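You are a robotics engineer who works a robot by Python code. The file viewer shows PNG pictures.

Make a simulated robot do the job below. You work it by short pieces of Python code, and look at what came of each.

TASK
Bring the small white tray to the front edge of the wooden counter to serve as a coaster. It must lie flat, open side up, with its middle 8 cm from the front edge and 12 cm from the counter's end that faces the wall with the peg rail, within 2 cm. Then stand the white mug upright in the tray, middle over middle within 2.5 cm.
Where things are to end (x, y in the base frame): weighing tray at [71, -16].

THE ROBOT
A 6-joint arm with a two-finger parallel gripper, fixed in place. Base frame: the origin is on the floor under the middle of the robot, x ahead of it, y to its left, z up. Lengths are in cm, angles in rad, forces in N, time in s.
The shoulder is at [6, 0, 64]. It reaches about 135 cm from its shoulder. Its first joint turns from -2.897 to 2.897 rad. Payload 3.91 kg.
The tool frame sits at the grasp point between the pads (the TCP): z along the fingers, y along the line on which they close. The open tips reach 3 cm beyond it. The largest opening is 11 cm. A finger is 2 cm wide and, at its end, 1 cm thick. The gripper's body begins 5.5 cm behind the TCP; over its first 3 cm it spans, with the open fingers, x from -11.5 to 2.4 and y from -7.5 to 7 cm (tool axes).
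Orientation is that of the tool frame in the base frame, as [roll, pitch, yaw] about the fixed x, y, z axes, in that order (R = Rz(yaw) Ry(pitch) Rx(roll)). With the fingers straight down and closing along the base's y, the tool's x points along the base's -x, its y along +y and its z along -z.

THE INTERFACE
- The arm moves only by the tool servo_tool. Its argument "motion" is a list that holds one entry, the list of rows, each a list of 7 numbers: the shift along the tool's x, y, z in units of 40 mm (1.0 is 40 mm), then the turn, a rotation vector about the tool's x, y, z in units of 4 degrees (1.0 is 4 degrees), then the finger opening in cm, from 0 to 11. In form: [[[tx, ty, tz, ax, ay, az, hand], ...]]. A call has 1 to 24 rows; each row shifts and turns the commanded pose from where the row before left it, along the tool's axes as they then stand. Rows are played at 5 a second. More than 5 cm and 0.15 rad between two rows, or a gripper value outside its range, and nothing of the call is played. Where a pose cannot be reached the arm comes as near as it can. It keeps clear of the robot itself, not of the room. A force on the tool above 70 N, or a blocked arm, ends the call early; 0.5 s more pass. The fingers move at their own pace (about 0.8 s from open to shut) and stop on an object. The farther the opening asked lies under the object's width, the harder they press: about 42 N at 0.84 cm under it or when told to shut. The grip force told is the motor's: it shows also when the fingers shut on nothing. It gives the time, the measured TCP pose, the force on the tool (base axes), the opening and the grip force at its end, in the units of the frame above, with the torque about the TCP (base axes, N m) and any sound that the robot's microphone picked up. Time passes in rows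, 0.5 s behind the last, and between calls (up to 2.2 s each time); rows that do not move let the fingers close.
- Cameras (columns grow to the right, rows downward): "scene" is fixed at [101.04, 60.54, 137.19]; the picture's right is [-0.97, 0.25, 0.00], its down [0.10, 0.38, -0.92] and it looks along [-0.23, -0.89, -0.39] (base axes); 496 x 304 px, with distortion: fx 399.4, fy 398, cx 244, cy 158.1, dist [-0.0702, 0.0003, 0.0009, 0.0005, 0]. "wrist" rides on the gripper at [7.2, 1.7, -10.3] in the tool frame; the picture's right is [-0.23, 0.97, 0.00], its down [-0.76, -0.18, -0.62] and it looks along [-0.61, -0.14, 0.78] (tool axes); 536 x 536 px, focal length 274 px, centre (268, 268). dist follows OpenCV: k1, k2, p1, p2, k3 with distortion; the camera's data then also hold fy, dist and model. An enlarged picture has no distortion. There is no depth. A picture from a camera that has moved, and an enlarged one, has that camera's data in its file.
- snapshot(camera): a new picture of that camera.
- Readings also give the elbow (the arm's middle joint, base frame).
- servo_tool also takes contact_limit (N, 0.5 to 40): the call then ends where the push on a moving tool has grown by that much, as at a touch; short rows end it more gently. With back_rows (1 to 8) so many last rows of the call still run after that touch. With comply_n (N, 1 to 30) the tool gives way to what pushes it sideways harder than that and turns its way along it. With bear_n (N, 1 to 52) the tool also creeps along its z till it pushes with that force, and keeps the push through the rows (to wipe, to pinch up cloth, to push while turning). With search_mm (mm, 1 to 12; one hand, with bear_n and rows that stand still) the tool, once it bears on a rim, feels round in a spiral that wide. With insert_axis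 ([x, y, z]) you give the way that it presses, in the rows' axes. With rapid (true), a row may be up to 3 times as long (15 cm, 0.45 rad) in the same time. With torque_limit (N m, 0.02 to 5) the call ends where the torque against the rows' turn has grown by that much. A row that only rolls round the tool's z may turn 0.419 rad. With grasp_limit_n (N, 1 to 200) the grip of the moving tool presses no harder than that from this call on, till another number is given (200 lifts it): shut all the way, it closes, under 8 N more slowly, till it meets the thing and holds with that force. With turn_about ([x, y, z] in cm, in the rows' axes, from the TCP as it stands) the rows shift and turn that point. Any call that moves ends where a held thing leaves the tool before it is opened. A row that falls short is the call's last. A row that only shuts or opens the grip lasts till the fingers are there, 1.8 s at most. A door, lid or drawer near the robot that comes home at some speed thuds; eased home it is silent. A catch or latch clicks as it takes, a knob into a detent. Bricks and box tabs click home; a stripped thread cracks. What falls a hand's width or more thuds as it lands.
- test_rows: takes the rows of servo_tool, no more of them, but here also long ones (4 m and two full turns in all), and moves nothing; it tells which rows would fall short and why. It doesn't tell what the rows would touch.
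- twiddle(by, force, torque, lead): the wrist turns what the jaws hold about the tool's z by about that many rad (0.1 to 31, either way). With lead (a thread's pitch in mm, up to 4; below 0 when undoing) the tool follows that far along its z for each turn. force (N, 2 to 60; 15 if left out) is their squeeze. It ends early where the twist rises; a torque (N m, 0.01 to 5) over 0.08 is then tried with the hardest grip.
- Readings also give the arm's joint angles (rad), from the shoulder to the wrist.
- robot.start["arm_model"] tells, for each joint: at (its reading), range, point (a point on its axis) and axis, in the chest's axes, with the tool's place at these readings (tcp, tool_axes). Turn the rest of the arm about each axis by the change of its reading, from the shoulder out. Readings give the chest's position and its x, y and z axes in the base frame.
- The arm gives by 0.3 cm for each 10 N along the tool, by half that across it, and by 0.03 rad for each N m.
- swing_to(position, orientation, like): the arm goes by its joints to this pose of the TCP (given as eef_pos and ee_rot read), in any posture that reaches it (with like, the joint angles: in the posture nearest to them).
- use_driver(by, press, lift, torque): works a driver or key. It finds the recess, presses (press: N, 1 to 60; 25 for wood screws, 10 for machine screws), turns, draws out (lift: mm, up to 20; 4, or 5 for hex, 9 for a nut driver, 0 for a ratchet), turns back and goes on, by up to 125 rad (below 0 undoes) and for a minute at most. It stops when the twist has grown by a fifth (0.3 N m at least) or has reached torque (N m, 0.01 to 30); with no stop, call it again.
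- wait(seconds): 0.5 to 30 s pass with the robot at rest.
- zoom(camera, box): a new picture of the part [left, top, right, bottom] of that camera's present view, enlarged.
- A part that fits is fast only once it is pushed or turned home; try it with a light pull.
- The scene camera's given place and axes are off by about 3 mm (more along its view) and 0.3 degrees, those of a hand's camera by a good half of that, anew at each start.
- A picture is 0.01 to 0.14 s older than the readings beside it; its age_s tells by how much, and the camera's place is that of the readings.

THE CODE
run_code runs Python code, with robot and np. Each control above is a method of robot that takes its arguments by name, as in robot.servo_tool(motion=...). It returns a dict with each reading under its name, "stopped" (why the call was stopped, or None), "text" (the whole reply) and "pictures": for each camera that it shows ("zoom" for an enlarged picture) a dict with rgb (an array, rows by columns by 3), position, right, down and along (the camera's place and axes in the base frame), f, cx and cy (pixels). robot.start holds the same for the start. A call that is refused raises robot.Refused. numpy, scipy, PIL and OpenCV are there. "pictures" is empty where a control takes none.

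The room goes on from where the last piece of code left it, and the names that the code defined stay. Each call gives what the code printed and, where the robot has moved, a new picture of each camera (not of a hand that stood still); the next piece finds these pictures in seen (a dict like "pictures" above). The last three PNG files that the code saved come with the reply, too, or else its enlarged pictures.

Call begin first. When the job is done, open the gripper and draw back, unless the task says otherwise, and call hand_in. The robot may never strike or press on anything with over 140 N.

Request:
begin()

```text
The code runs in /workdir/runs/start0.
time: 0.0
eef_pos: [44.42, -39.56, 124.74]
ee_rot: [-3.14, 0.001, 3.141]
wrist_force: [0.8, 0.5, 0.1]
ft_torque: [-0.01, 0.0, -0.01]
finger_gap: 10.99
grasp_force: 0.1
joint angles: [0.801, -0.002, 0.0, 1.243, 0.0, 1.899, -0.799]
elbow: [9.27, -3.29, 123.33]
chest position: [6.11, -0.09, 63.88]
chest axes: [[1.0, -0.0002, -0.0023], [0.0002, 1.0, 0.0014], [0.0023, -0.0014, 1.0]]
at 0 s; pictures: scene, wrist
```

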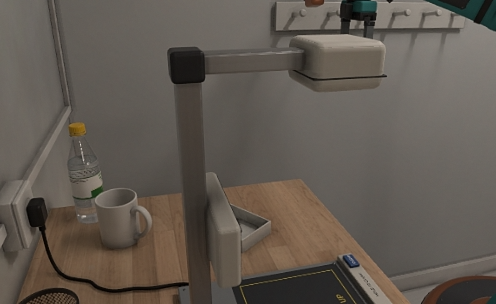

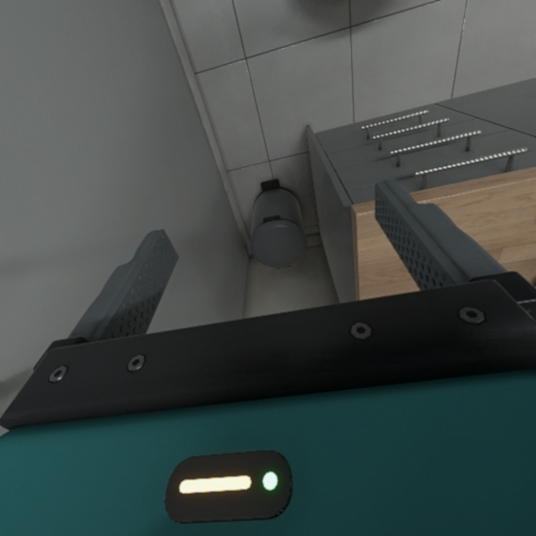

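```python
print(robot.start.keys())
print(robot.start['arm_model'])
for k,v in robot.start['pictures'].items():
    print(k,{a:b for a,b in v.items() if a!='rgb'})
from PIL import Image
z=robot.zoom(camera='scene',box=[180,160,320,290])
Image.fromarray(z['pictures']['zoom']['rgb']).save('z1.png')
print({a:b for a,b in z['pictures']['zoom'].items() if a!='rgb'})
z=robot.zoom(camera='scene',box=[40,110,200,280])
Image.fromarray(z['pictures']['zoom']['rgb']).save('z2.png')
z=robot.zoom(camera='scene',box=[0,0,496,304])
Image.fromarray(z['pictures']['zoom']['rgb']).save('z3.png')
```

```text
dict_keys(['stopped', 'text', 'time', 'eef_pos', 'ee_rot', 'wrist_force', 'ft_torque', 'finger_gap', 'grasp_force', 'joint angles', 'elbow', 'chest position', 'chest axes', 'pictures', 'arm_model'])
{'at': [0.80041, -0.00244, 0.0, 1.24233, -0.00035, 1.89892, -0.80006], 'range': [[-2.86234, 2.86234], [-1.46608, 2.05949], [0.0, 0.0], [0.03491, 2.56563], [-2.86234, 2.86234], [-2.00713, 2.00713], [-3.00197, 3.00197]], 'point': [[-0.11, 0.07, -14.93], [-0.15, 0.09, 0.07], [-0.22, 0.14, 17.85], [2.84, -3.04, 59.37], [13.3, -13.83, 69.47], [37.78, -39.07, 81.65], [37.81, -39.09, 74.65]], 'axis': [[0.0023, -0.0014, -1.0], [0.7176, 0.6965, 0.0007], [0.0, 0.0, 0.0], [0.7176, 0.6965, 0.0007], [0.6579, -0.6782, 0.3274], [0.7177, 0.6964, 0.0004], [0.004, -0.0036, -1.0]], 'slides': [False, False, False, False, False, False, False], 'tcp': [37.86, -39.14, 61.15], 'tool_axes': [[-1.0, 0.0004, -0.004], [0.0005, 1.0, -0.0036], [0.004, -0.0036, -1.0]]}
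scene {'position': array([101.04,  60.54, 137.19]), 'right': array([-0.9682,  0.2502,  0.    ]), 'down': array([ 0.0973,  0.3765, -0.9213]), 'along': array([-0.2305, -0.892 , -0.3888]), 'f': 399.4, 'cx': 244.0, 'cy': 158.1, 'fy': 398.0, 'dist': array([-0.0702,  0.0003,  0.0009,  0.0005,  0.    ]), 'model': 'radial', 'age_s': 0.096}
wrist {'position': array([ 37.21, -37.88, 134.96]), 'right': array([ 0.228 ,  0.9736, -0.002 ]), 'down': array([ 0.7613, -0.177 ,  0.6238]), 'along': array([ 0.607 , -0.1438, -0.7817]), 'f': 273.7, 'cx': 268.0, 'cy': 268.0, 'age_s': 0.017}
{'position': array([101.04,  60.54, 137.19]), 'right': array([-0.9682,  0.2502,  0.    ]), 'down': array([ 0.0973,  0.3765, -0.9213]), 'along': array([-0.2305, -0.892 , -0.3888]), 'f': 926.0, 'cx': 233.8, 'cy': -4.6, 'age_s': 0.096}
at 0 s; pictures: z1.png, z2.png, z3.png
```

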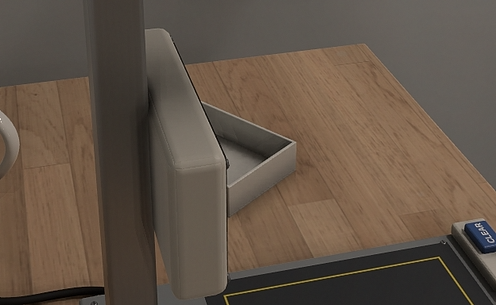

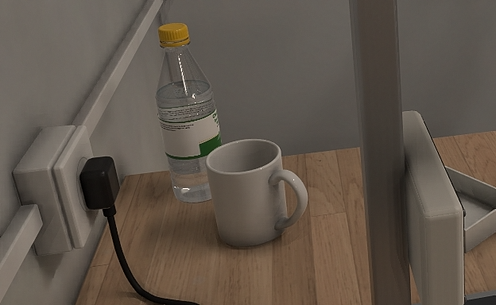

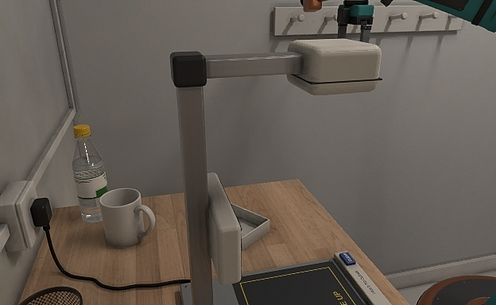

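```python
import cv2
from scipy.spatial.transform import Rotation as Rot
def ray(cam,u,v):
    if 'dist' in cam:
        K=np.array([[cam['f'],0,cam['cx']],[0,cam.get('fy',cam['f']),cam['cy']],[0,0,1]])
        x,y=cv2.undistortPoints(np.array([[[u,v]]],float),K,np.array(cam['dist'],float))[0,0]
    else:
        x=(u-cam['cx'])/cam['f']; y=(v-cam['cy'])/cam['f']
    d=np.array(cam['along'])+x*np.array(cam['right'])+y*np.array(cam['down'])
    return np.array(cam['position'],float),d/np.linalg.norm(d)
def onz(cam,u,v,z):
    p,d=ray(cam,u,v); return p+d*(z-p[2])/d[2]
def proj(cam,P):
    q=np.array(P,float)-cam['position']; x=q@cam['right']/(q@cam['along']); y=q@cam['down']/(q@cam['along'])
    if 'dist' in cam:
        k1,k2,p1,p2,k3=cam['dist']; r2=x*x+y*y; s=1+k1*r2+k2*r2**2+k3*r2**3
        x,y=x*s+2*p1*x*y+p2*(r2+2*x*x),y*s+p1*(r2+2*y*y)+2*p2*x*y
    return np.array([cam['cx']+cam['f']*x,cam['cy']+cam.get('fy',cam['f'])*y])
def tri(obs):
    A=np.zeros((3,3));b=np.zeros(3)
    rs=[ray(*o) for o in obs]
    for p,d in rs:
        M=np.eye(3)-np.outer(d,d);A+=M;b+=M@p
    X=np.linalg.solve(A,b)
    return X,[round(float(np.linalg.norm(np.cross(X-p,d))),2) for p,d in rs]
np.set_printoptions(precision=2,suppress=True)
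S0=robot.start['pictures']['scene'];W0=robot.start['pictures']['wrist']
print(tri([(S0,302,179.5),(W0,353,205)]))
for z in [85,88,90,92]:
    print(z,onz(S0,302,179.5,z),onz(W0,353,205,z),'mug',onz(S0,121,243,z),'bottle',onz(S0,88,218,z),'tray',onz(S0,270,234,z), 'stand', onz(S0,200,310,z))
```

```text
(array([ 61.74, -28.41,  90.32]), [0.31, 0.31])
85 [ 57.46 -38.91  85.  ] [ 64.33 -27.13  85.  ] mug [109.19 -18.46  85.  ] bottle [117.56 -31.56  85.  ] tray [ 75.63 -13.71  85.  ] stand [95.07  6.2  85.  ]
88 [ 59.97 -33.19  88.  ] [ 62.7  -27.77  88.  ] mug [108.72 -13.91  88.  ] bottle [116.61 -26.26  88.  ] tray [77.09 -9.45 88.  ] stand [95.42  9.33 88.  ]
90 [ 61.64 -29.38  90.  ] [ 61.61 -28.2   90.  ] mug [108.41 -10.89  90.  ] bottle [115.97 -22.73  90.  ] tray [78.06 -6.6  90.  ] stand [95.64 11.41 90.  ]
92 [ 63.31 -25.57  92.  ] [ 60.53 -28.63  92.  ] mug [108.1   -7.86  92.  ] bottle [115.34 -19.21  92.  ] tray [79.04 -3.76 92.  ] stand [95.87 13.49 92.  ]
at 0 s; pictures: none, as the robot has not moved
```

```python
print('head',[onz(S0,338,60,z) for z in (126,128,130)])
ST={'r':robot.start,'hand':11.0}
def pose(r=None):
    r=r or ST['r']
    return np.array(r['eef_pos'],float),Rot.from_euler('xyz',r['ee_rot']).as_matrix()
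def show(r):
    print('t',r['time'],'pos',r['eef_pos'],'rot',r['ee_rot'],'F',r['wrist_force'],'T',r['ft_torque'],'gap',r['finger_gap'],'gf',r['grasp_force'],'stop',r['stopped'])
    print('   joints',r.get('joint angles'),'elbow',r.get('elbow'))
    for l in r['text'].split('\n'):
        if 'sound' in l.lower() or 'heard' in l.lower(): print('   ',l)
def mkrows(p0,R0,p1,R1,hand,step=2.5,astep=0.1,nmin=1):
    rv=Rot.from_matrix(R0.T@R1).as_rotvec()
    n=int(max(nmin,np.ceil(np.linalg.norm(p1-p0)/step),np.ceil(np.linalg.norm(rv)/astep)))
    rows=[];R=R0.copy();dR=Rot.from_rotvec(rv/n).as_matrix()
    for i in range(n):
        t=R.T@(p1-p0)/n/4.0
        rows.append([*map(float,t),*map(float,np.degrees(rv/n)/4),float(hand)])
        R=R@dR
    return rows
def go(p=None,R=None,hand=None,step=2.5,astep=0.1,quiet=False,**kw):
    p0,R0=pose()
    p=p0 if p is None else np.array(p,float); R=R0 if R is None else R
    if hand is not None: ST['hand']=hand
    rows=mkrows(p0,R0,p,R,ST['hand'],step,astep)
    for i in range(0,len(rows),24):
        r=robot.servo_tool(motion=[rows[i:i+24]],**kw); ST['r']=r
        if r['stopped']: break
    if not quiet or r['stopped']: show(r)
    return r
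def test(p,R,p0=None,R0=None):
    a,b=pose()
    rows=mkrows(a,b,np.array(p,float),R,ST['hand'],step=8,astep=0.3)
    return robot.test_rows(motion=[rows])['text']
Rdown=np.array([[-1,0,0],[0,1,0],[0,0,-1.]])
def Rz(d): return Rot.from_euler('z',d,degrees=True).as_matrix()
def Ry(d): return Rot.from_euler('y',d,degrees=True).as_matrix()
def Rx(d): return Rot.from_euler('x',d,degrees=True).as_matrix()
print(test([60,-22,125],Rdown))
r=go([58,-22,125],Rdown)
```

```text
head [array([ 67.09,  -4.37, 126.  ]), array([ 73.16,   7.23, 128.  ]), array([ 79.22,  18.83, 130.  ])]
every row is in reach
t 3.2 pos [57.71, -22.02, 125.24] rot [3.141, -0.001, 3.141] F [0.0, -0.7, 0.7] T [0.0, -0.01, -0.03] gap 10.99 gf 0.0 stop None
   joints [0.401, 0.021, 0.0, 1.208, 0.0, 1.911, -0.401] elbow [11.14, -2.32, 123.12]
at 3 s; pictures: scene, wrist
```

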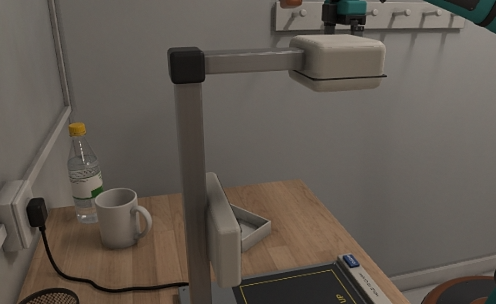

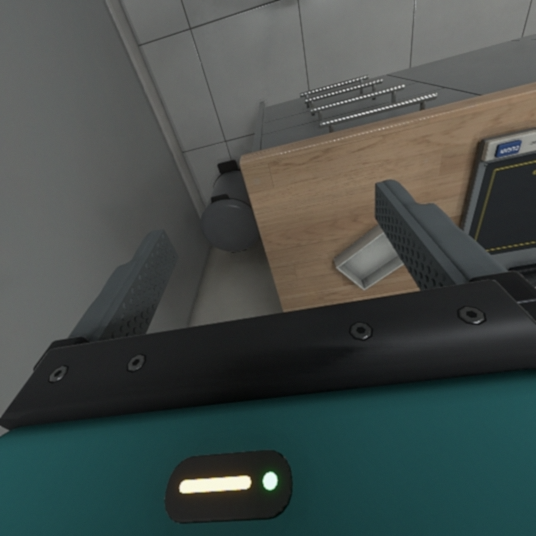

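```python
W1=seen['wrist']
r=go([76,-17,118],Rdown)
```

```text
t 5.6 pos [76.1, -16.85, 117.91] rot [3.141, -0.001, 3.141] F [0.1, 0.3, 0.5] T [-0.01, -0.04, 0.0] gap 10.99 gf 0.1 stop None
   joints [0.236, 0.265, 0.0, 1.042, 0.0, 1.831, -0.236] elbow [25.74, -4.73, 119.98]
at 6 s; pictures: scene, wrist
```

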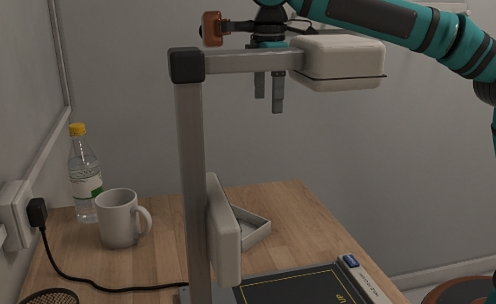

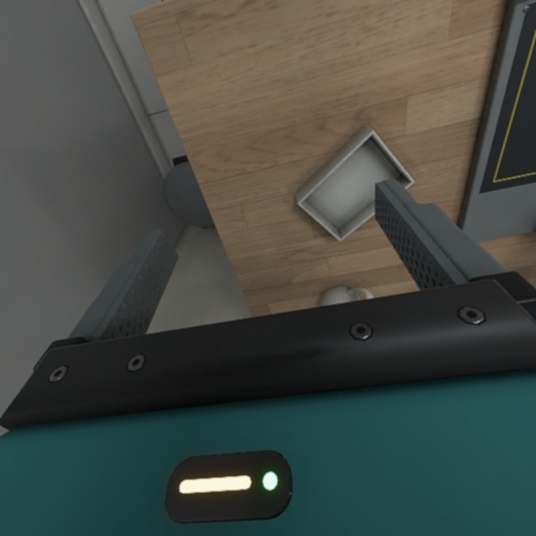

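```python
W2=seen['wrist'];S2=seen['scene']
def zoom(cam,box,name):
    z=robot.zoom(camera=cam,box=box)['pictures']['zoom']
    Image.fromarray(z['rgb']).save(name); return z
Z2=zoom('wrist',[280,110,430,260],'a.png')
Z2c=zoom('wrist',[100,0,220,120],'b.png')
ZS=zoom('scene',[215,185,295,265],'c.png')
print(Z2['rgb'].shape,ZS['rgb'].shape)
```

```text
(536, 536, 3) (305, 496, 3)
at 6 s; pictures: a.png, b.png, c.png
```

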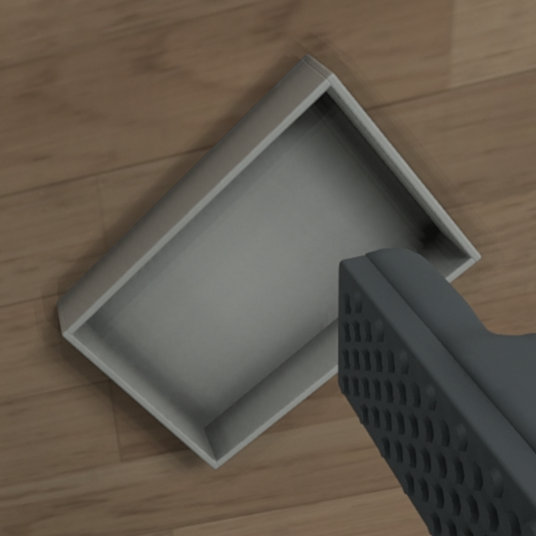

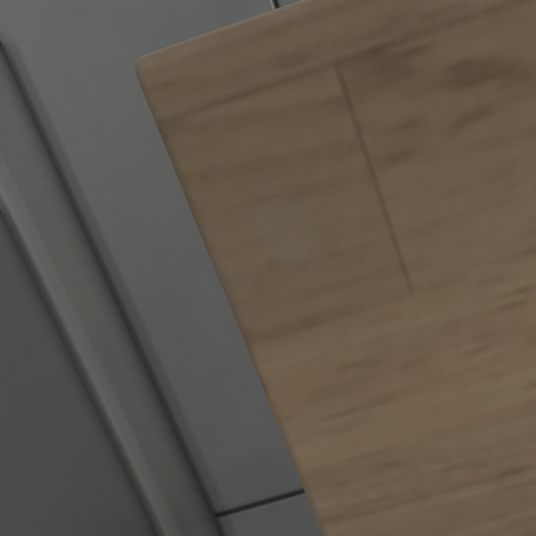

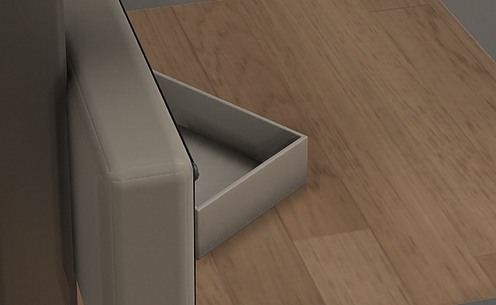

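```python
print('A top',tri([(Z2,332,75),(ZS,307,137)]))
print('A bot',tri([(Z2,308,55),(ZS,307,183)]))
print('B top',tri([(Z2,481,257),(ZS,196,209)]))
print('corner',tri([(Z2c,134,58),(W1,239,157),(W0,353,205),(S0,302,179.5)]))
print('corner',tri([(Z2c,134,58),(W1,239,157),(W0,353,205)]))
for z in (92.5,93,93.5):
    P=[onz(Z2,*q,z) for q in [(332,75),(481,257),(216,468),(63,334)]]
    print(z,P,[round(np.linalg.norm(P[i]-P[(i+1)%4]),2) for i in range(4)],np.mean(P,0))
for z in (90,90.5):
    print([onz(Z2c,*q,z) for q in [(134,58),(329,535),(320,0)]],onz(W2,251,316,z),onz(W1,536,85,z))
```

```text
A top (array([78.6 , -5.16, 94.15]), [0.09, 0.09])
A bot (array([78.56, -5.11, 91.28]), [0.12, 0.12])
B top (array([85.92, -0.05, 94.22]), [0.01, 0.01])
corner (array([ 62.24, -28.12,  90.16]), [0.63, 0.28, 0.63, 0.47])
corner (array([ 62.51, -28.18,  88.93]), [0.41, 0.16, 0.36])
92.5 [array([79.15, -4.71, 92.5 ]), array([86.79,  0.71, 92.5 ]), array([93.95, -9.53, 92.5 ]), array([ 86.29, -14.94,  92.5 ])] [np.float64(9.36), np.float64(12.5), np.float64(9.39), np.float64(12.47)] [86.55 -7.12 92.5 ]
93 [array([79.01, -4.86, 93.  ]), array([86.54,  0.49, 93.  ]), array([93.6, -9.6, 93. ]), array([ 86.05, -14.94,  93.  ])] [np.float64(9.23), np.float64(12.32), np.float64(9.25), np.float64(12.3)] [86.3  -7.23 93.  ]
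93.5 [array([78.87, -5.  , 93.5 ]), array([86.29,  0.27, 93.5 ]), array([93.25, -9.68, 93.5 ]), array([ 85.8 , -14.94,  93.5 ])] [np.float64(9.1), np.float64(12.15), np.float64(9.12), np.float64(12.12)] [86.05 -7.34 93.5 ]
[array([ 62.85, -28.2 ,  90.  ]), array([ 72.89, -28.13,  90.  ]), array([ 62.94, -23.63,  90.  ])] [110.11 -28.42  90.  ] [62.5  15.05 90.  ]
[array([ 62.93, -28.03,  90.5 ]), array([ 72.84, -27.96,  90.5 ]), array([ 63.02, -23.52,  90.5 ])] [109.57 -28.25  90.5 ] [62.36 14.66 90.5 ]
at 6 s; pictures: none, as the robot has not moved
```

```python
r=go([88,-16,118],Ry(-25)@Rdown)
```

```text
t 7.2 pos [88.06, -16.08, 118.14] rot [3.14, 0.434, 3.137] F [-0.6, 0.1, 0.6] T [-0.02, 0.01, -0.02] gap 10.99 gf 0.0 stop None
   joints [0.216, 0.316, 0.0, 1.002, 0.094, 1.396, -0.209] elbow [28.46, -4.65, 118.81]
at 7 s; pictures: scene, wrist
```

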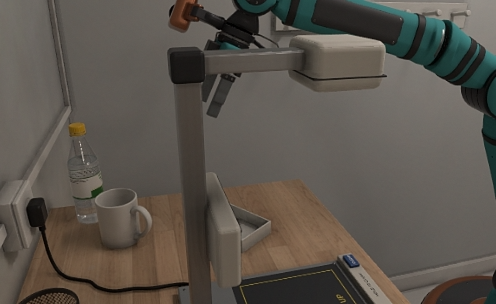

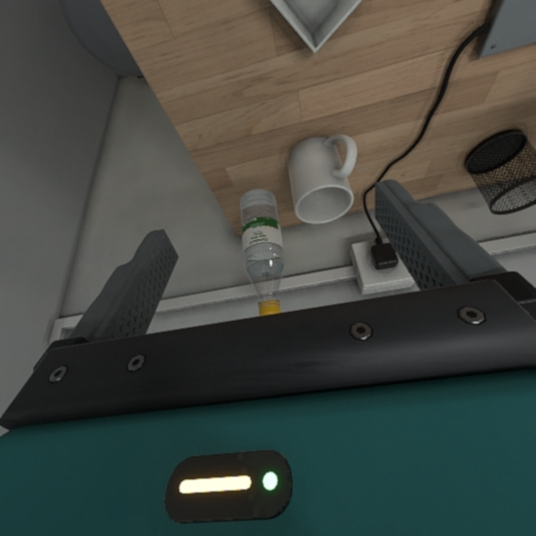

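```python
W3=seen['wrist'];S3=seen['scene']
Z3=zoom('wrist',[265,120,385,240],'a.png')
ZS3=zoom('scene',[80,178,170,258],'b.png')
Z3b=zoom('wrist',[200,120,420,340],'c.png')
```

```text
at 7 s; pictures: a.png, b.png, c.png
```

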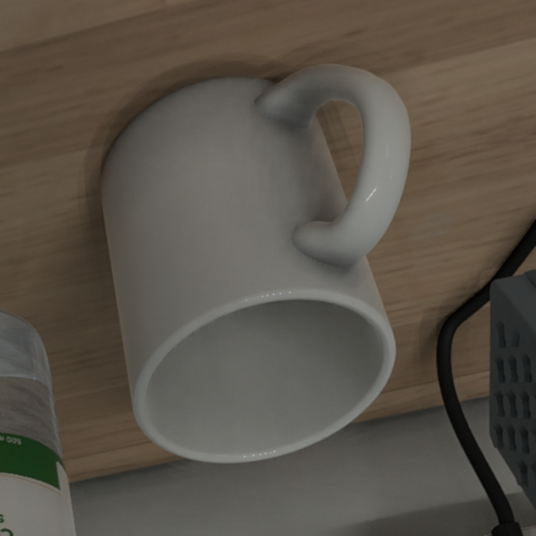

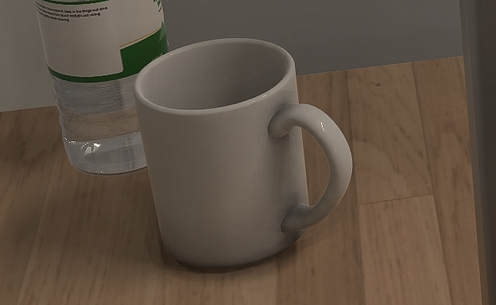

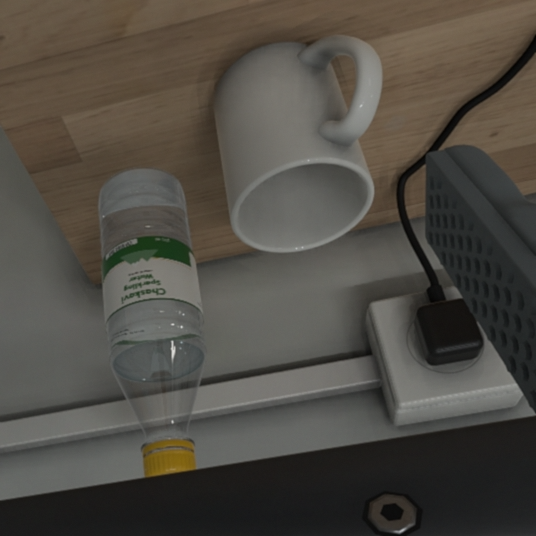

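```python
from scipy.optimize import least_squares
def fitcirc(views,x0):
    def res(x):
        o=[]
        for cam,pts in views:
            for q in pts:
                P=onz(cam,*q,x[2]); o.append(np.hypot(P[0]-x[0],P[1]-x[1])-x[3])
        return o
    s=least_squares(res,x0); return s.x,np.abs(s.fun).max()
rimW=[(133,405),(150,356),(200,316),(290,289),(350,296),(385,320),(396,352),(376,398),(320,441),(240,463),(180,456),(146,433)]
rimS=[(134,88),(150,64),(190,45),(240,38),(280,47),(294,64),(280,87),(240,106),(190,115),(150,107)]
print(fitcirc([(Z3,rimW),(ZS3,rimS)],[108,-11,100,4]))
for z in (99,100,101):
    for cam,pts in [(Z3,rimW),(ZS3,rimS)]:
        P=np.array([onz(cam,*q,z) for q in pts]);s=least_squares(lambda x:np.hypot(P[:,0]-x[0],P[:,1]-x[1])-x[2],[108,-11,4]);print(z,s.x,np.abs(s.fun).max())
print('handle top root',tri([(Z3,315,240),(ZS3,280,122)]))
print('handle low root',tri([(Z3,280,105),(ZS3,292,220)]))
print('handle outer',tri([(Z3,385,140),(ZS3,343,168)]))
print('cap',tri([(W3,269,308),(S3,77,129)]))
print('trayC',tri([(W3,314,52),(Z2,216,468)]))
print('back', onz(Z3b,100,285,90.5), onz(Z3b,400,222,90.5))
```

```text
(array([108.21, -10.81, 100.52,   4.  ]), np.float64(0.2451639292513006))
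99 [110.27 -10.62   4.29] 0.047369762486526135
99 [108.41 -13.71   4.12] 0.14848085633397456
100 [108.97 -10.77   4.12] 0.0455150346924551
100 [108.22 -11.76   4.02] 0.1445928951021349
101 [107.67 -10.92   3.95] 0.043660302612977375
101 [108.02  -9.82   3.91] 0.14070494777507125
handle top root (array([105.09,  -8.83,  98.33]), [0.05, 0.05])
handle low root (array([105.1 ,  -8.7 ,  92.52]), [0.02, 0.02])
handle outer (array([102.58,  -6.52,  96.99]), [0.5, 0.5])
cap (array([114.78, -21.15, 111.61]), [0.07, 0.07])
trayC (array([ 91.84, -10.16,  95.51]), [0.16, 0.16])
back [125.91 -27.64  90.5 ] [125.75  -1.17  90.5 ]
at 7 s; pictures: none, as the robot has not moved
```

```python
print('base edge',onz(W2,461,233,91.5),onz(W2,508,10,91.5),onz(W3,479,57,91.5))
r=go([78,-20,116],Rz(45)@Ry(-20)@Rdown)
```

```text
base edge [97.44  8.93 91.5 ] [71.35  8.38 91.5 ] [99.22  8.75 91.5 ]
t 9.3 pos [78.09, -20.13, 115.71] rot [-3.138, 0.351, -2.348] F [-0.1, -0.3, 0.1] T [0.02, 0.02, -0.01] gap 10.99 gf 0.1 stop None
   joints [0.36, 0.234, 0.0, 1.148, 0.318, 1.602, -1.117] elbow [23.08, -6.46, 120.66]
at 9 s; pictures: scene, wrist
```

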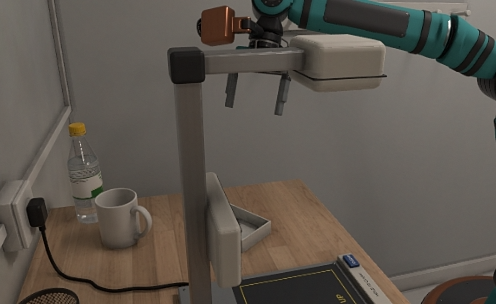

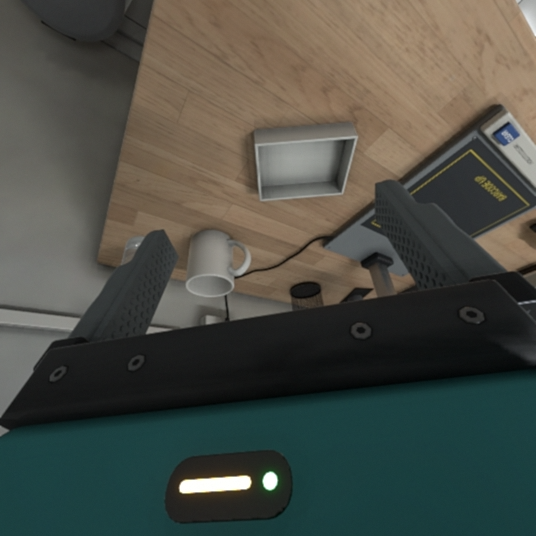

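```python
W4=seen['wrist'];S4=seen['scene']
Z4=zoom('wrist',[240,100,370,230],'a.png')
Z4m=zoom('wrist',[170,215,265,310],'b.png')
```

```text
at 9 s; pictures: a.png, b.png
```

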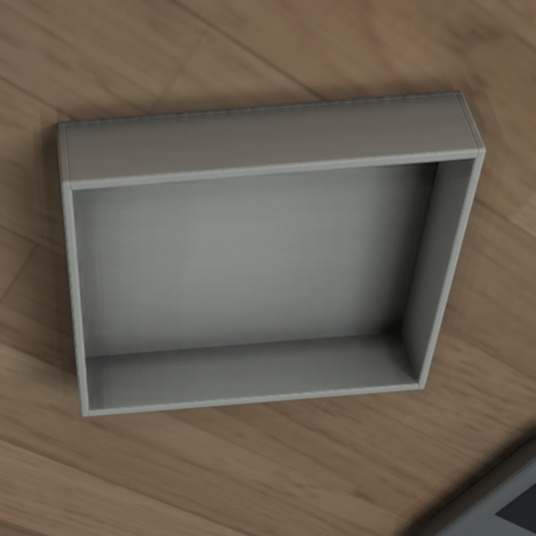

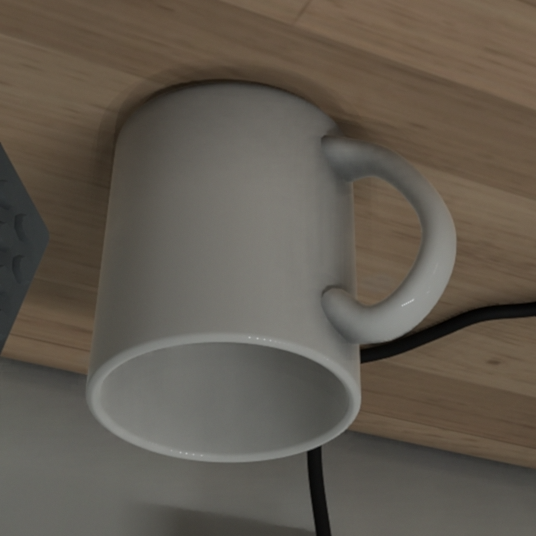

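```python
print('A',tri([(Z2,332,75),(ZS,307,137),(Z4,486,149)]),tri([(Z2,332,75),(Z4,486,149)]))
print('Ab',tri([(Z2,308,55),(ZS,307,183),(Z4,461,91)]))
print('B',tri([(Z2,481,257),(ZS,196,209),(Z4,424,389)]),tri([(Z2,481,257),(Z4,424,389)]))
print('C',tri([(Z2,216,468),(Z4,82,416),(W3,314,52)]))
print('D',tri([(Z2,63,334),(Z4,62,182)]))
for z in (93.5,94,94.5):
    for cam,pts in [(Z2,[(332,75),(481,257),(216,468),(63,334)]),(Z4,[(486,149),(424,389),(82,416),(62,182)])]:
        P=[onz(cam,*q,z) for q in pts]
        print(z,[round(np.linalg.norm(P[i]-P[(i+1)%4]),2) for i in range(4)],np.mean(P,0),np.degrees(np.arctan2(*(P[0]+P[1]-P[2]-P[3])[[1,0]])))
rim4=[(86,395),(105,361),(160,338),(225,332),(300,343),(345,370),(361,402),(340,436),(290,456),(230,462),(160,454),(110,431)]
print(fitcirc([(Z3,rimW),(ZS3,rimS),(Z4m,rim4)],[108,-11,100,4]))
print(fitcirc([(Z3,rimW),(Z4m,rim4)],[108,-11,100,4]))
print('handle top root',tri([(Z3,315,240),(ZS3,280,122),(Z4m,338,305)]))
print('handle low root',tri([(Z3,280,105),(ZS3,292,220),(Z4m,338,155)]))
```

```text
A (array([78.58, -5.3 , 93.99]), [0.2, 0.13, 0.19]) (array([78.89, -4.9 , 93.13]), [0.08, 0.08])
Ab (array([78.56, -5.28, 91.1 ]), [0.22, 0.18, 0.22])
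B (array([85.9 , -0.18, 94.07]), [0.19, 0.05, 0.19]) (array([86.41,  0.44, 93.11]), [0.06, 0.06])
C (array([92.92, -9.93, 93.72]), [0.25, 0.07, 0.2])
D (array([ 85.98, -14.94,  93.01]), [0.05, 0.05])
93.5 [np.float64(9.1), np.float64(12.15), np.float64(9.12), np.float64(12.12)] [86.05 -7.34 93.5 ] 124.9418600566341
93.5 [np.float64(9.1), np.float64(12.15), np.float64(9.08), np.float64(12.15)] [85.89 -7.53 93.5 ] 124.99803589185244
94 [np.float64(8.97), np.float64(11.97), np.float64(8.99), np.float64(11.95)] [85.81 -7.45 94.  ] 124.94186005663401
94 [np.float64(8.94), np.float64(11.95), np.float64(8.93), np.float64(11.95)] [85.61 -7.85 94.  ] 124.99803589185247
94.5 [np.float64(8.84), np.float64(11.79), np.float64(8.86), np.float64(11.77)] [85.56 -7.56 94.5 ] 124.9418600566341
94.5 [np.float64(8.79), np.float64(11.74), np.float64(8.77), np.float64(11.74)] [85.33 -8.17 94.5 ] 124.99803589185242
(array([108.22, -10.89, 100.46,   4.02]), np.float64(0.24248119039242422))
(array([108.74, -10.77, 100.15,   4.1 ]), np.float64(0.10274747233130999))
handle top root (array([105.07,  -8.83,  98.29]), [0.02, 0.08, 0.08])
handle low root (array([105.12,  -8.72,  92.51]), [0.05, 0.01, 0.04])
at 9 s; pictures: none, as the robot has not moved
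```

```python
Rt=Rz(-55)@Rdown
print(test([85.9,-7.4,104],Rt))
r=go([82,-12,112],Rt)
r=go([85.9,-7.4,103],Rt)
r=go([85.9,-7.4,103],Rt)
```

```text
every row is in reach
t 13.3 pos [81.97, -11.87, 112.23] rot [-3.141, 0.005, 2.173] F [0.1, -0.3, 0.0] T [0.01, 0.01, 0.01] gap 10.99 gf 0.0 stop None
   joints [0.154, 0.325, 0.0, 1.065, -0.005, 1.745, 0.815] elbow [28.71, -3.37, 118.81]
t 14.8 pos [86.04, -6.98, 102.94] rot [3.142, -0.001, 2.183] F [0.0, -0.5, 0.7] T [0.06, 0.04, -0.05] gap 10.99 gf 0.1 stop None
   joints [0.089, 0.36, 0.0, 1.185, 0.002, 1.593, 0.869] elbow [31.15, -2.34, 117.91]
t 15.5 pos [85.84, -7.56, 102.88] rot [3.141, -0.005, 2.183] F [0.1, -0.1, 0.4] T [0.02, 0.04, -0.01] gap 10.99 gf 0.0 stop None
   joints [0.096, 0.36, 0.0, 1.187, 0.003, 1.593, 0.864] elbow [30.94, -2.28, 118.02]
at 15 s; pictures: scene, wrist
```

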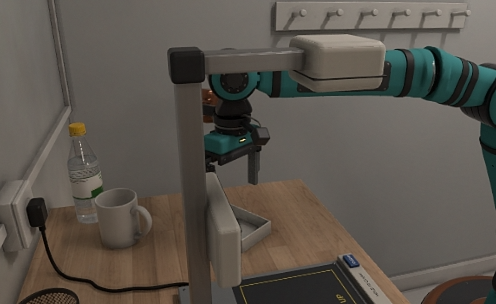

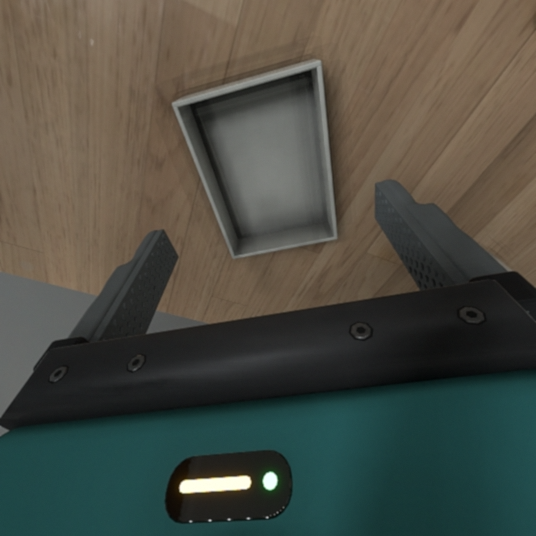

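```python
W5=seen['wrist']
Z5=zoom('wrist',[145,50,365,270],'a.png')
```

```text
at 15 s; pictures: a.png
```

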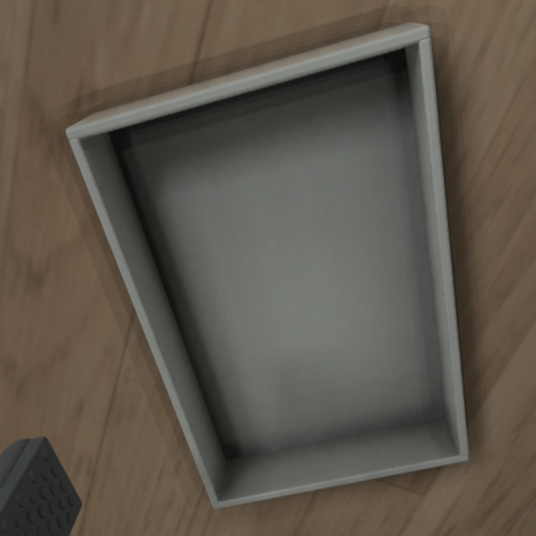

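```python
c5={'A':(66,131),'B':(430,26),'C':(468,460),'D':(215,508)}
c2=dict(zip('ABCD',[(332,75),(481,257),(216,468),(63,334)]))
c4=dict(zip('ABCD',[(486,149),(424,389),(82,416),(62,182)]))
P=[]
for k in 'ABCD':
    X,e=tri([(Z2,*c2[k]),(Z4,*c4[k]),(Z5,*c5[k])]);print(k,X,e);P.append(X)
print([round(np.linalg.norm(P[i]-P[(i+1)%4]),2) for i in range(4)],np.mean(P,0))
for z in (93,93.5,94):
    P=[onz(Z5,*c5[k],z) for k in 'ABCD']
    print(z,[round(np.linalg.norm(P[i]-P[(i+1)%4]),2) for i in range(4)],np.mean(P,0),np.degrees(np.arctan2(*(P[0]+P[1]-P[2]-P[3])[[1,0]])))
    print('  floor',[onz(Z5,*q,z-2.6) for q in [(110,133),(405,49),(449,420),(226,460)]])
```

```text
A [78.65 -5.24 93.83] [0.18, 0.14, 0.08]
B [86.13  0.09 93.61] [0.14, 0.09, 0.05]
C [93.02 -9.89 93.76] [0.17, 0.14, 0.1]
D [ 85.6  -15.11  93.79] [0.17, 0.13, 0.07]
[np.float64(9.19), np.float64(12.13), np.float64(9.07), np.float64(12.07)] [85.85 -7.54 93.75]
93 [np.float64(9.57), np.float64(12.72), np.float64(9.47), np.float64(12.67)] [85.94 -7.88 93.  ] 125.14779870577179
  floor [array([78.99, -5.62, 90.4 ]), array([86.19, -0.54, 90.4 ]), array([ 93.18, -10.29,  90.4 ]), array([ 85.73, -15.24,  90.4 ])]
93.5 [np.float64(9.34), np.float64(12.41), np.float64(9.24), np.float64(12.36)] [85.87 -7.7  93.5 ] 125.14779870577182
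  floor [array([79.08, -5.51, 90.9 ]), array([86.12, -0.54, 90.9 ]), array([ 92.96, -10.08,  90.9 ]), array([ 85.67, -14.92,  90.9 ])]
94 [np.float64(9.1), np.float64(12.09), np.float64(9.01), np.float64(12.05)] [85.8  -7.53 94.  ] 125.14779870577175
  floor [array([79.17, -5.41, 91.4 ]), array([86.05, -0.55, 91.4 ]), array([92.74, -9.87, 91.4 ]), array([ 85.62, -14.61,  91.4 ])]
at 15 s; pictures: none, as the robot has not moved
```

```python
r=go([85.85,-7.55,97.6],Rt,step=1.5,contact_limit=5)
r=go([85.85,-7.55,94.8],Rt,step=0.7,contact_limit=4)
```

```text
t 18.0 pos [85.8, -7.59, 97.66] rot [-3.141, -0.003, 2.184] F [1.6, -0.2, -0.6] T [0.02, 0.01, -0.01] gap 10.99 gf 0.0 stop None
   joints [0.096, 0.351, 0.0, 1.293, 0.003, 1.494, 0.862] elbow [30.69, -2.47, 118.06]
t 19.6 pos [85.8, -7.56, 94.95] rot [-3.14, 0.008, 2.183] F [0.3, -0.3, 0.5] T [0.0, -0.02, 0.02] gap 10.99 gf 0.0 stop None
   joints [0.093, 0.351, 0.0, 1.344, -0.007, 1.438, 0.866] elbow [30.37, -2.33, 117.85]
at 20 s; pictures: scene, wrist
```

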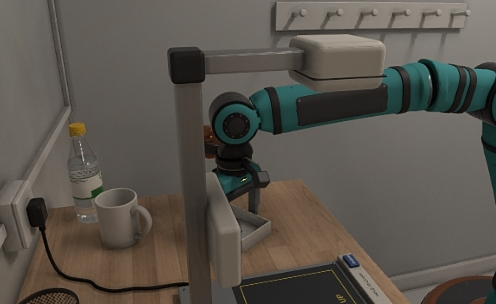

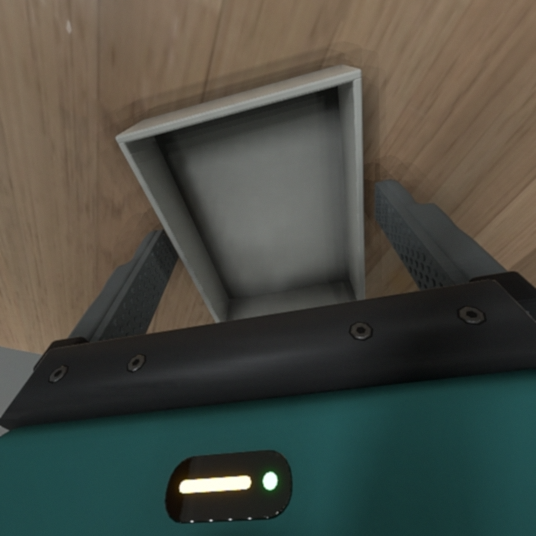

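```python
def hold(hand,n=1,**kw):
    ST['hand']=hand
    r=robot.servo_tool(motion=[[[0,0,0,0,0,0,float(hand)]]*n],**kw);ST['r']=r;show(r);return r
r=hold(0,8,grasp_limit_n=10)
Wg=r['pictures'].get('wrist')
if Wg is not None: Image.fromarray(Wg['rgb']).save('a.png')
if 8.3<r['finger_gap']<9.4:
    p,R=pose()
    r=go(p+[0,0,4],R,step=0.8)
```

```text
t 22.7 pos [85.81, -7.59, 94.94] rot [-3.138, 0.006, 2.185] F [-0.4, 0.5, 1.2] T [0.01, -0.05, 0.03] gap 8.97 gf 11.2 stop None
   joints [0.094, 0.353, 0.0, 1.342, -0.007, 1.443, 0.866] elbow [30.53, -2.2, 118.02]
t 24.1 pos [85.94, -7.68, 98.83] rot [-3.136, 0.004, 2.185] F [-0.2, -0.2, -0.9] T [-0.02, 0.0, -0.02] gap 8.97 gf 11.8 stop None
   joints [0.094, 0.353, 0.0, 1.269, -0.005, 1.517, 0.864] elbow [30.84, -2.51, 117.97]
at 24 s; pictures: scene, wrist
```

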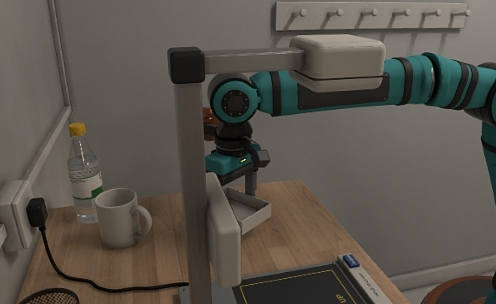

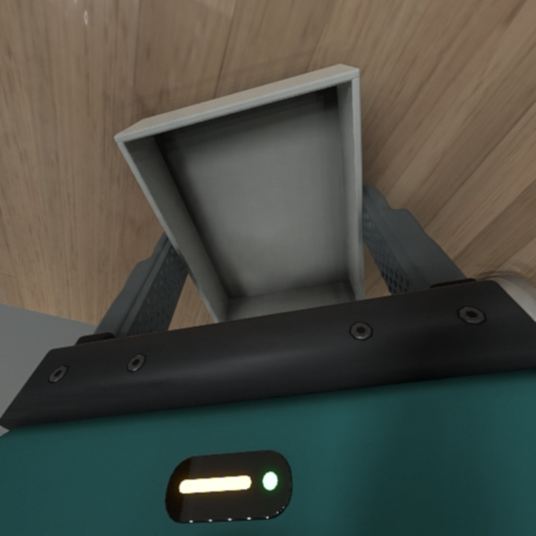

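```python
Rp=Rz(-90)@Rdown
print(test([71,-16,98.5],Rp))
r=go([71,-16,98.5],Rp,step=1.5,astep=0.06)
```

```text
every row is in reach
t 25.5 pos [82.02, -9.78, 98.63] rot [3.135, -0.001, 2.024] F [-0.2, 0.0, 0.2] T [0.0, -0.03, 0.0] gap 8.11 gf 0.0 stop stopped in row 5: the held thing left the tool; the commanded pose is now the measured one
   joints [0.129, 0.284, 0.0, 1.372, 0.003, 1.475, 0.99] elbow [26.92, -2.7, 119.66]
at 26 s; pictures: scene, wrist
```

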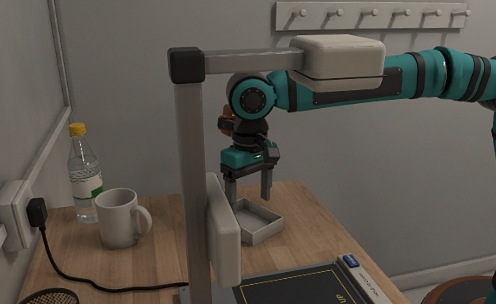

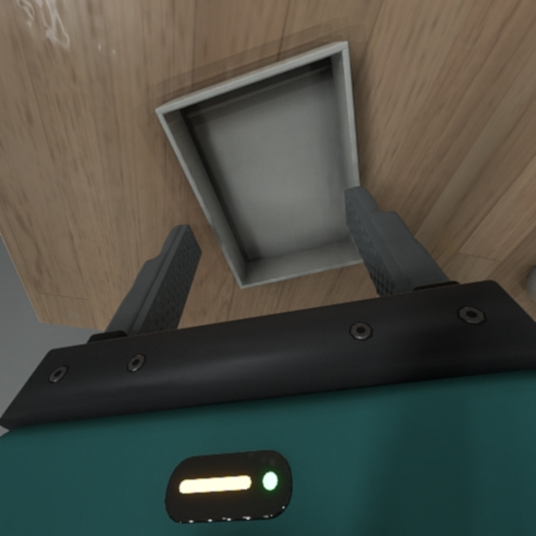

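```python
print(r['text'])
r=hold(11,5)
W6=r['pictures'].get('wrist') or robot.snapshot(camera='wrist')['pictures']['wrist']
Z6=zoom('wrist',[130,30,400,300],'a.png')
ZS6=zoom('scene',[215,165,315,255],'b.png')
```

```text
time: 25.5
eef_pos: [82.02, -9.78, 98.63]
ee_rot: [3.135, -0.001, 2.024]
wrist_force: [-0.2, 0.0, 0.2]
ft_torque: [0.0, -0.03, 0.0]
finger_gap: 8.11
grasp_force: 0.0
joint angles: [0.129, 0.284, 0.0, 1.372, 0.003, 1.475, 0.99]
elbow: [26.92, -2.7, 119.66]
joints allow a turn about the tool's z of: [1.92, -4.014]
chest position: [6.33, 0.07, 63.89]
chest axes: [[1.0, 0.0, -0.0047], [0.0, 1.0, 0.0005], [0.0047, -0.0005, 1.0]]
stopped in row 5: the held thing left the tool; the commanded pose is now the measured one
t 29.1 pos [81.99, -9.8, 98.68] rot [3.133, 0.001, 2.021] F [-0.1, 0.4, -0.3] T [-0.01, 0.03, -0.01] gap 11.02 gf 0.0 stop None
   joints [0.129, 0.284, 0.0, 1.372, 0.003, 1.475, 0.991] elbow [26.92, -2.7, 119.66]
at 29 s; pictures: scene, wrist, a.png, b.png
```

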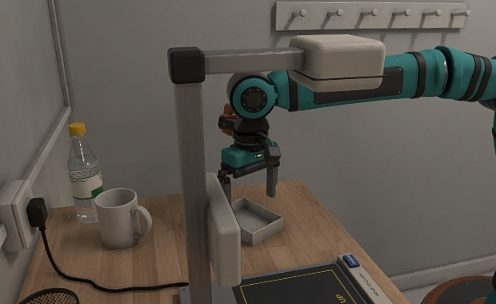

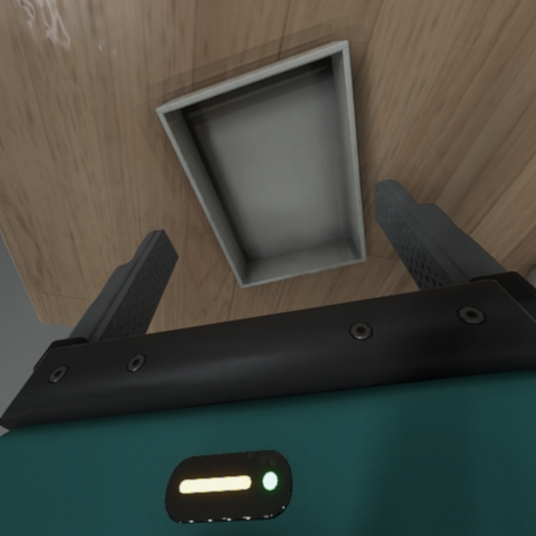

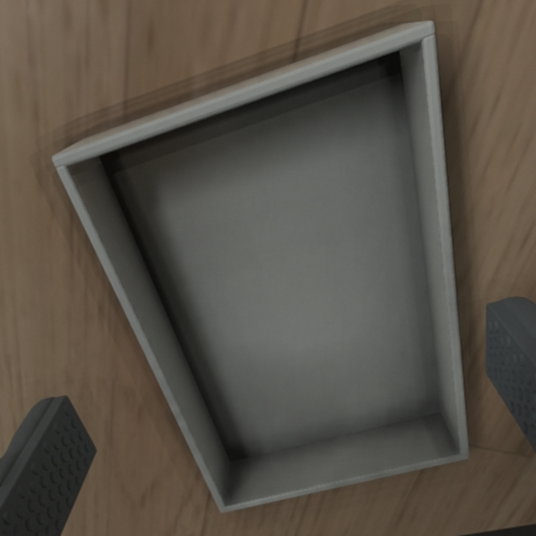

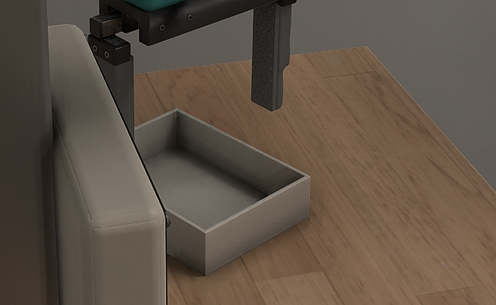

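```python
c6={'A':(53,158),'B':(434,21),'C':(469,458),'D':(221,513)}
for z in (93.8,94,94.2):
    P=[onz(Z6,*c6[k],z) for k in 'ABCD']
    print(z,[round(np.linalg.norm(P[i]-P[(i+1)%4]),2) for i in range(4)],np.mean(P,0),np.degrees(np.arctan2(*(P[0]+P[1]-P[2]-P[3])[[1,0]])))
print(tri([(Z6,*c6['A']),(ZS6,311,176)]),tri([(Z6,*c6['B']),(ZS6,205,233)]),tri([(Z6,*c6['D']),(ZS6,177,109)]))
```

```text
93.8 [np.float64(9.19), np.float64(12.27), np.float64(9.21), np.float64(12.24)] [82.55 -9.17 93.8 ] 118.55179191164223
94 [np.float64(9.07), np.float64(12.11), np.float64(9.08), np.float64(12.08)] [82.51 -9.09 94.  ] 118.55179191164227
94.2 [np.float64(8.95), np.float64(11.94), np.float64(8.96), np.float64(11.92)] [82.48 -9.   94.2 ] 118.55179191164227
(array([75.55, -5.92, 94.09]), [0.13, 0.13]) (array([83.46, -1.57, 94.18]), [0.11, 0.11]) (array([ 81.3 , -16.29,  94.17]), [0.14, 0.14])
at 29 s; pictures: none, as the robot has not moved
```

```python
Rt=Rz(118.5-180)@Rdown
r=go([82.5,-9.05,98.5],Rt,step=0.5)
r=go([82.5,-9.05,95.2],Rt,step=0.7,contact_limit=4)
if not r['stopped']:
    r=go([82.5,-9.05,94.4],Rt,step=0.2,contact_limit=3)
```

```text
t 29.9 pos [82.41, -9.15, 98.57] rot [-3.135, 0.002, 2.069] F [-0.1, -0.2, -0.3] T [0.01, 0.01, 0.0] gap 11.02 gf 0.0 stop None
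   joints [0.119, 0.295, 0.0, 1.36, -0.003, 1.487, 0.956] elbow [27.59, -2.42, 119.5]
t 31.7 pos [82.72, -8.86, 95.14] rot [3.137, 0.001, 2.068] F [0.3, 0.0, 0.1] T [0.01, 0.0, -0.05] gap 11.02 gf 0.1 stop None
   joints [0.115, 0.297, 0.0, 1.419, 0.005, 1.415, 0.956] elbow [27.61, -2.52, 119.35]
t 33.0 pos [82.5, -9.19, 94.46] rot [-3.135, -0.001, 2.068] F [0.6, -0.5, 0.5] T [-0.02, -0.02, 0.0] gap 11.02 gf 0.0 stop None
   joints [0.119, 0.298, 0.0, 1.429, -0.002, 1.415, 0.955] elbow [27.66, -2.43, 119.29]
at 33 s; pictures: scene, wrist
```

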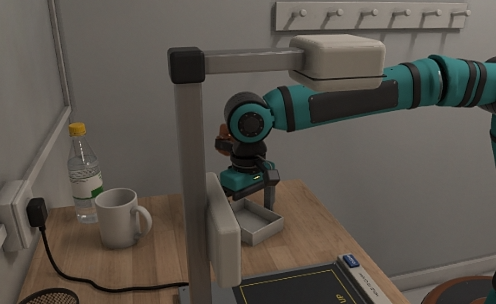

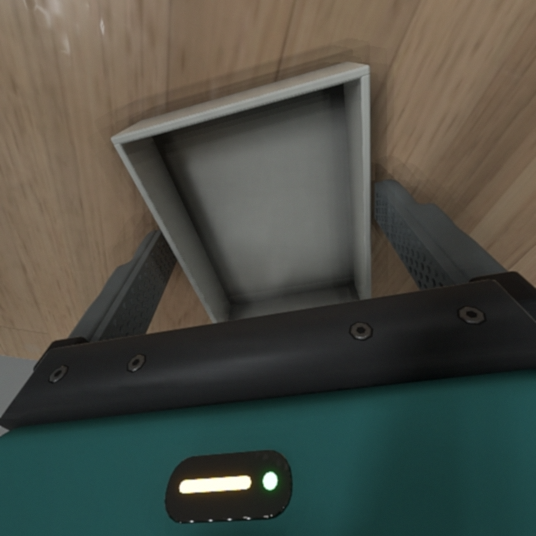

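```python
rows=[[0,0,0,0,0,0,h] for h in (10.2,9.6,9.1,8.55,8.55,8.55,8.55)]
r=robot.servo_tool(motion=[rows],grasp_limit_n=200);ST['r']=r;ST['hand']=8.55;show(r)
p,R=pose()
if r['grasp_force']>10:
    r=go(p+[0,0,1.2],R,step=0.4)
    r=robot.wait(seconds=1.5);ST['r']=r;show(r)
```

```text
t 35.1 pos [82.53, -9.19, 94.45] rot [-3.139, 0.001, 2.067] F [1.5, 0.1, 0.5] T [-0.01, 0.0, -0.04] gap 8.95 gf 19.3 stop None
   joints [0.119, 0.297, 0.0, 1.433, -0.002, 1.408, 0.956] elbow [27.48, -2.61, 119.54]
t 36.3 pos [82.41, -8.96, 95.68] rot [-3.139, 0.001, 2.067] F [-0.8, -0.4, -0.6] T [0.03, 0.0, -0.03] gap 8.95 gf 19.0 stop None
   joints [0.117, 0.293, 0.0, 1.414, -0.002, 1.431, 0.956] elbow [26.97, -2.41, 119.26]
t 37.8 pos [82.42, -8.97, 95.66] rot [-3.139, 0.001, 2.067] F [-0.8, -0.3, -0.6] T [0.02, 0.01, 0.0] gap 8.95 gf 19.3 stop None
   joints [0.117, 0.293, 0.0, 1.414, -0.002, 1.431, 0.956] elbow [26.97, -2.41, 119.26]
at 38 s; pictures: scene, wrist
```

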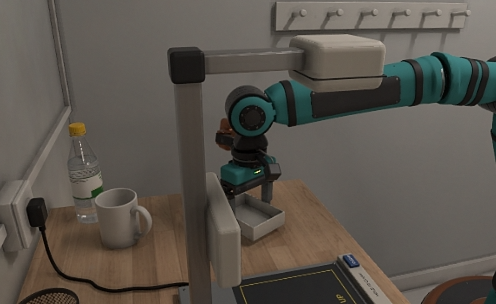

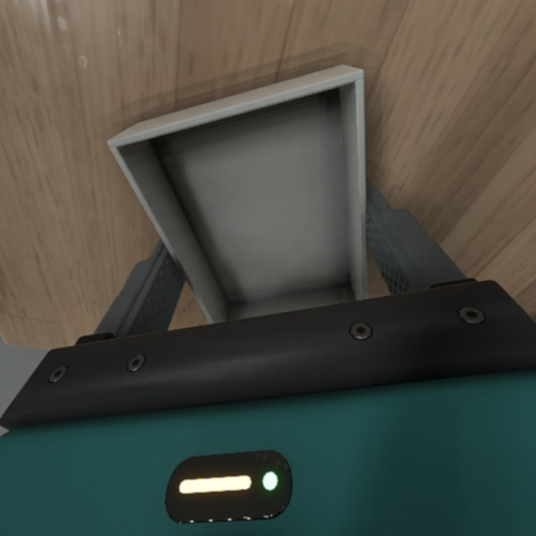

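```python
r=go([71,-16,95.7],Rp,step=0.7,astep=0.03)
```

```text
t 42.3 pos [71.11, -16.21, 95.46] rot [3.138, -0.001, 1.576] F [-1.2, -0.7, -0.8] T [0.02, 0.01, 0.03] gap 8.95 gf 18.9 stop None
   joints [0.243, 0.126, 0.0, 1.639, 0.0, 1.374, 1.323] elbow [17.48, -2.89, 122.52]
at 42 s; pictures: scene, wrist
```

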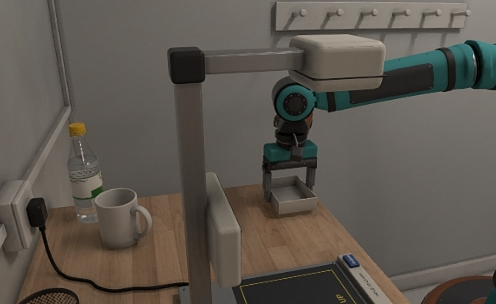

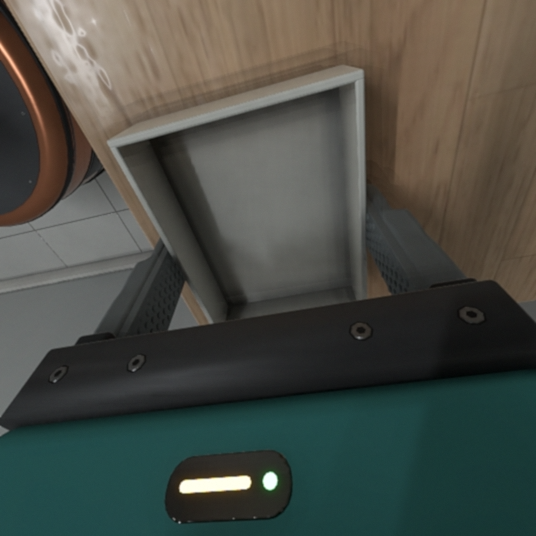

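```python
r=go([71,-16,94.0],Rp,step=0.2,contact_limit=3)
r=robot.wait(seconds=0.5);ST['r']=r;show(r)
```

```text
t 44.5 pos [70.84, -15.93, 94.35] rot [-3.142, 0.0, 1.567] F [-0.4, -0.5, -1.1] T [-0.01, -0.01, 0.01] gap 8.95 gf 18.7 stop stopped in row 8: the force on the tool changed by as much as was asked; the commanded pose now lies on the row's line, as far along as the tool got
   joints [0.243, 0.124, 0.0, 1.658, 0.0, 1.354, 1.333] elbow [17.42, -2.92, 122.12]
t 45.0 pos [70.83, -15.93, 94.36] rot [-3.142, 0.0, 1.567] F [-0.7, -0.1, -0.5] T [0.02, 0.03, -0.01] gap 8.95 gf 19.1 stop None
   joints [0.243, 0.124, 0.0, 1.658, 0.0, 1.354, 1.333] elbow [17.87, -2.93, 122.32]
at 45 s; pictures: scene, wrist
```

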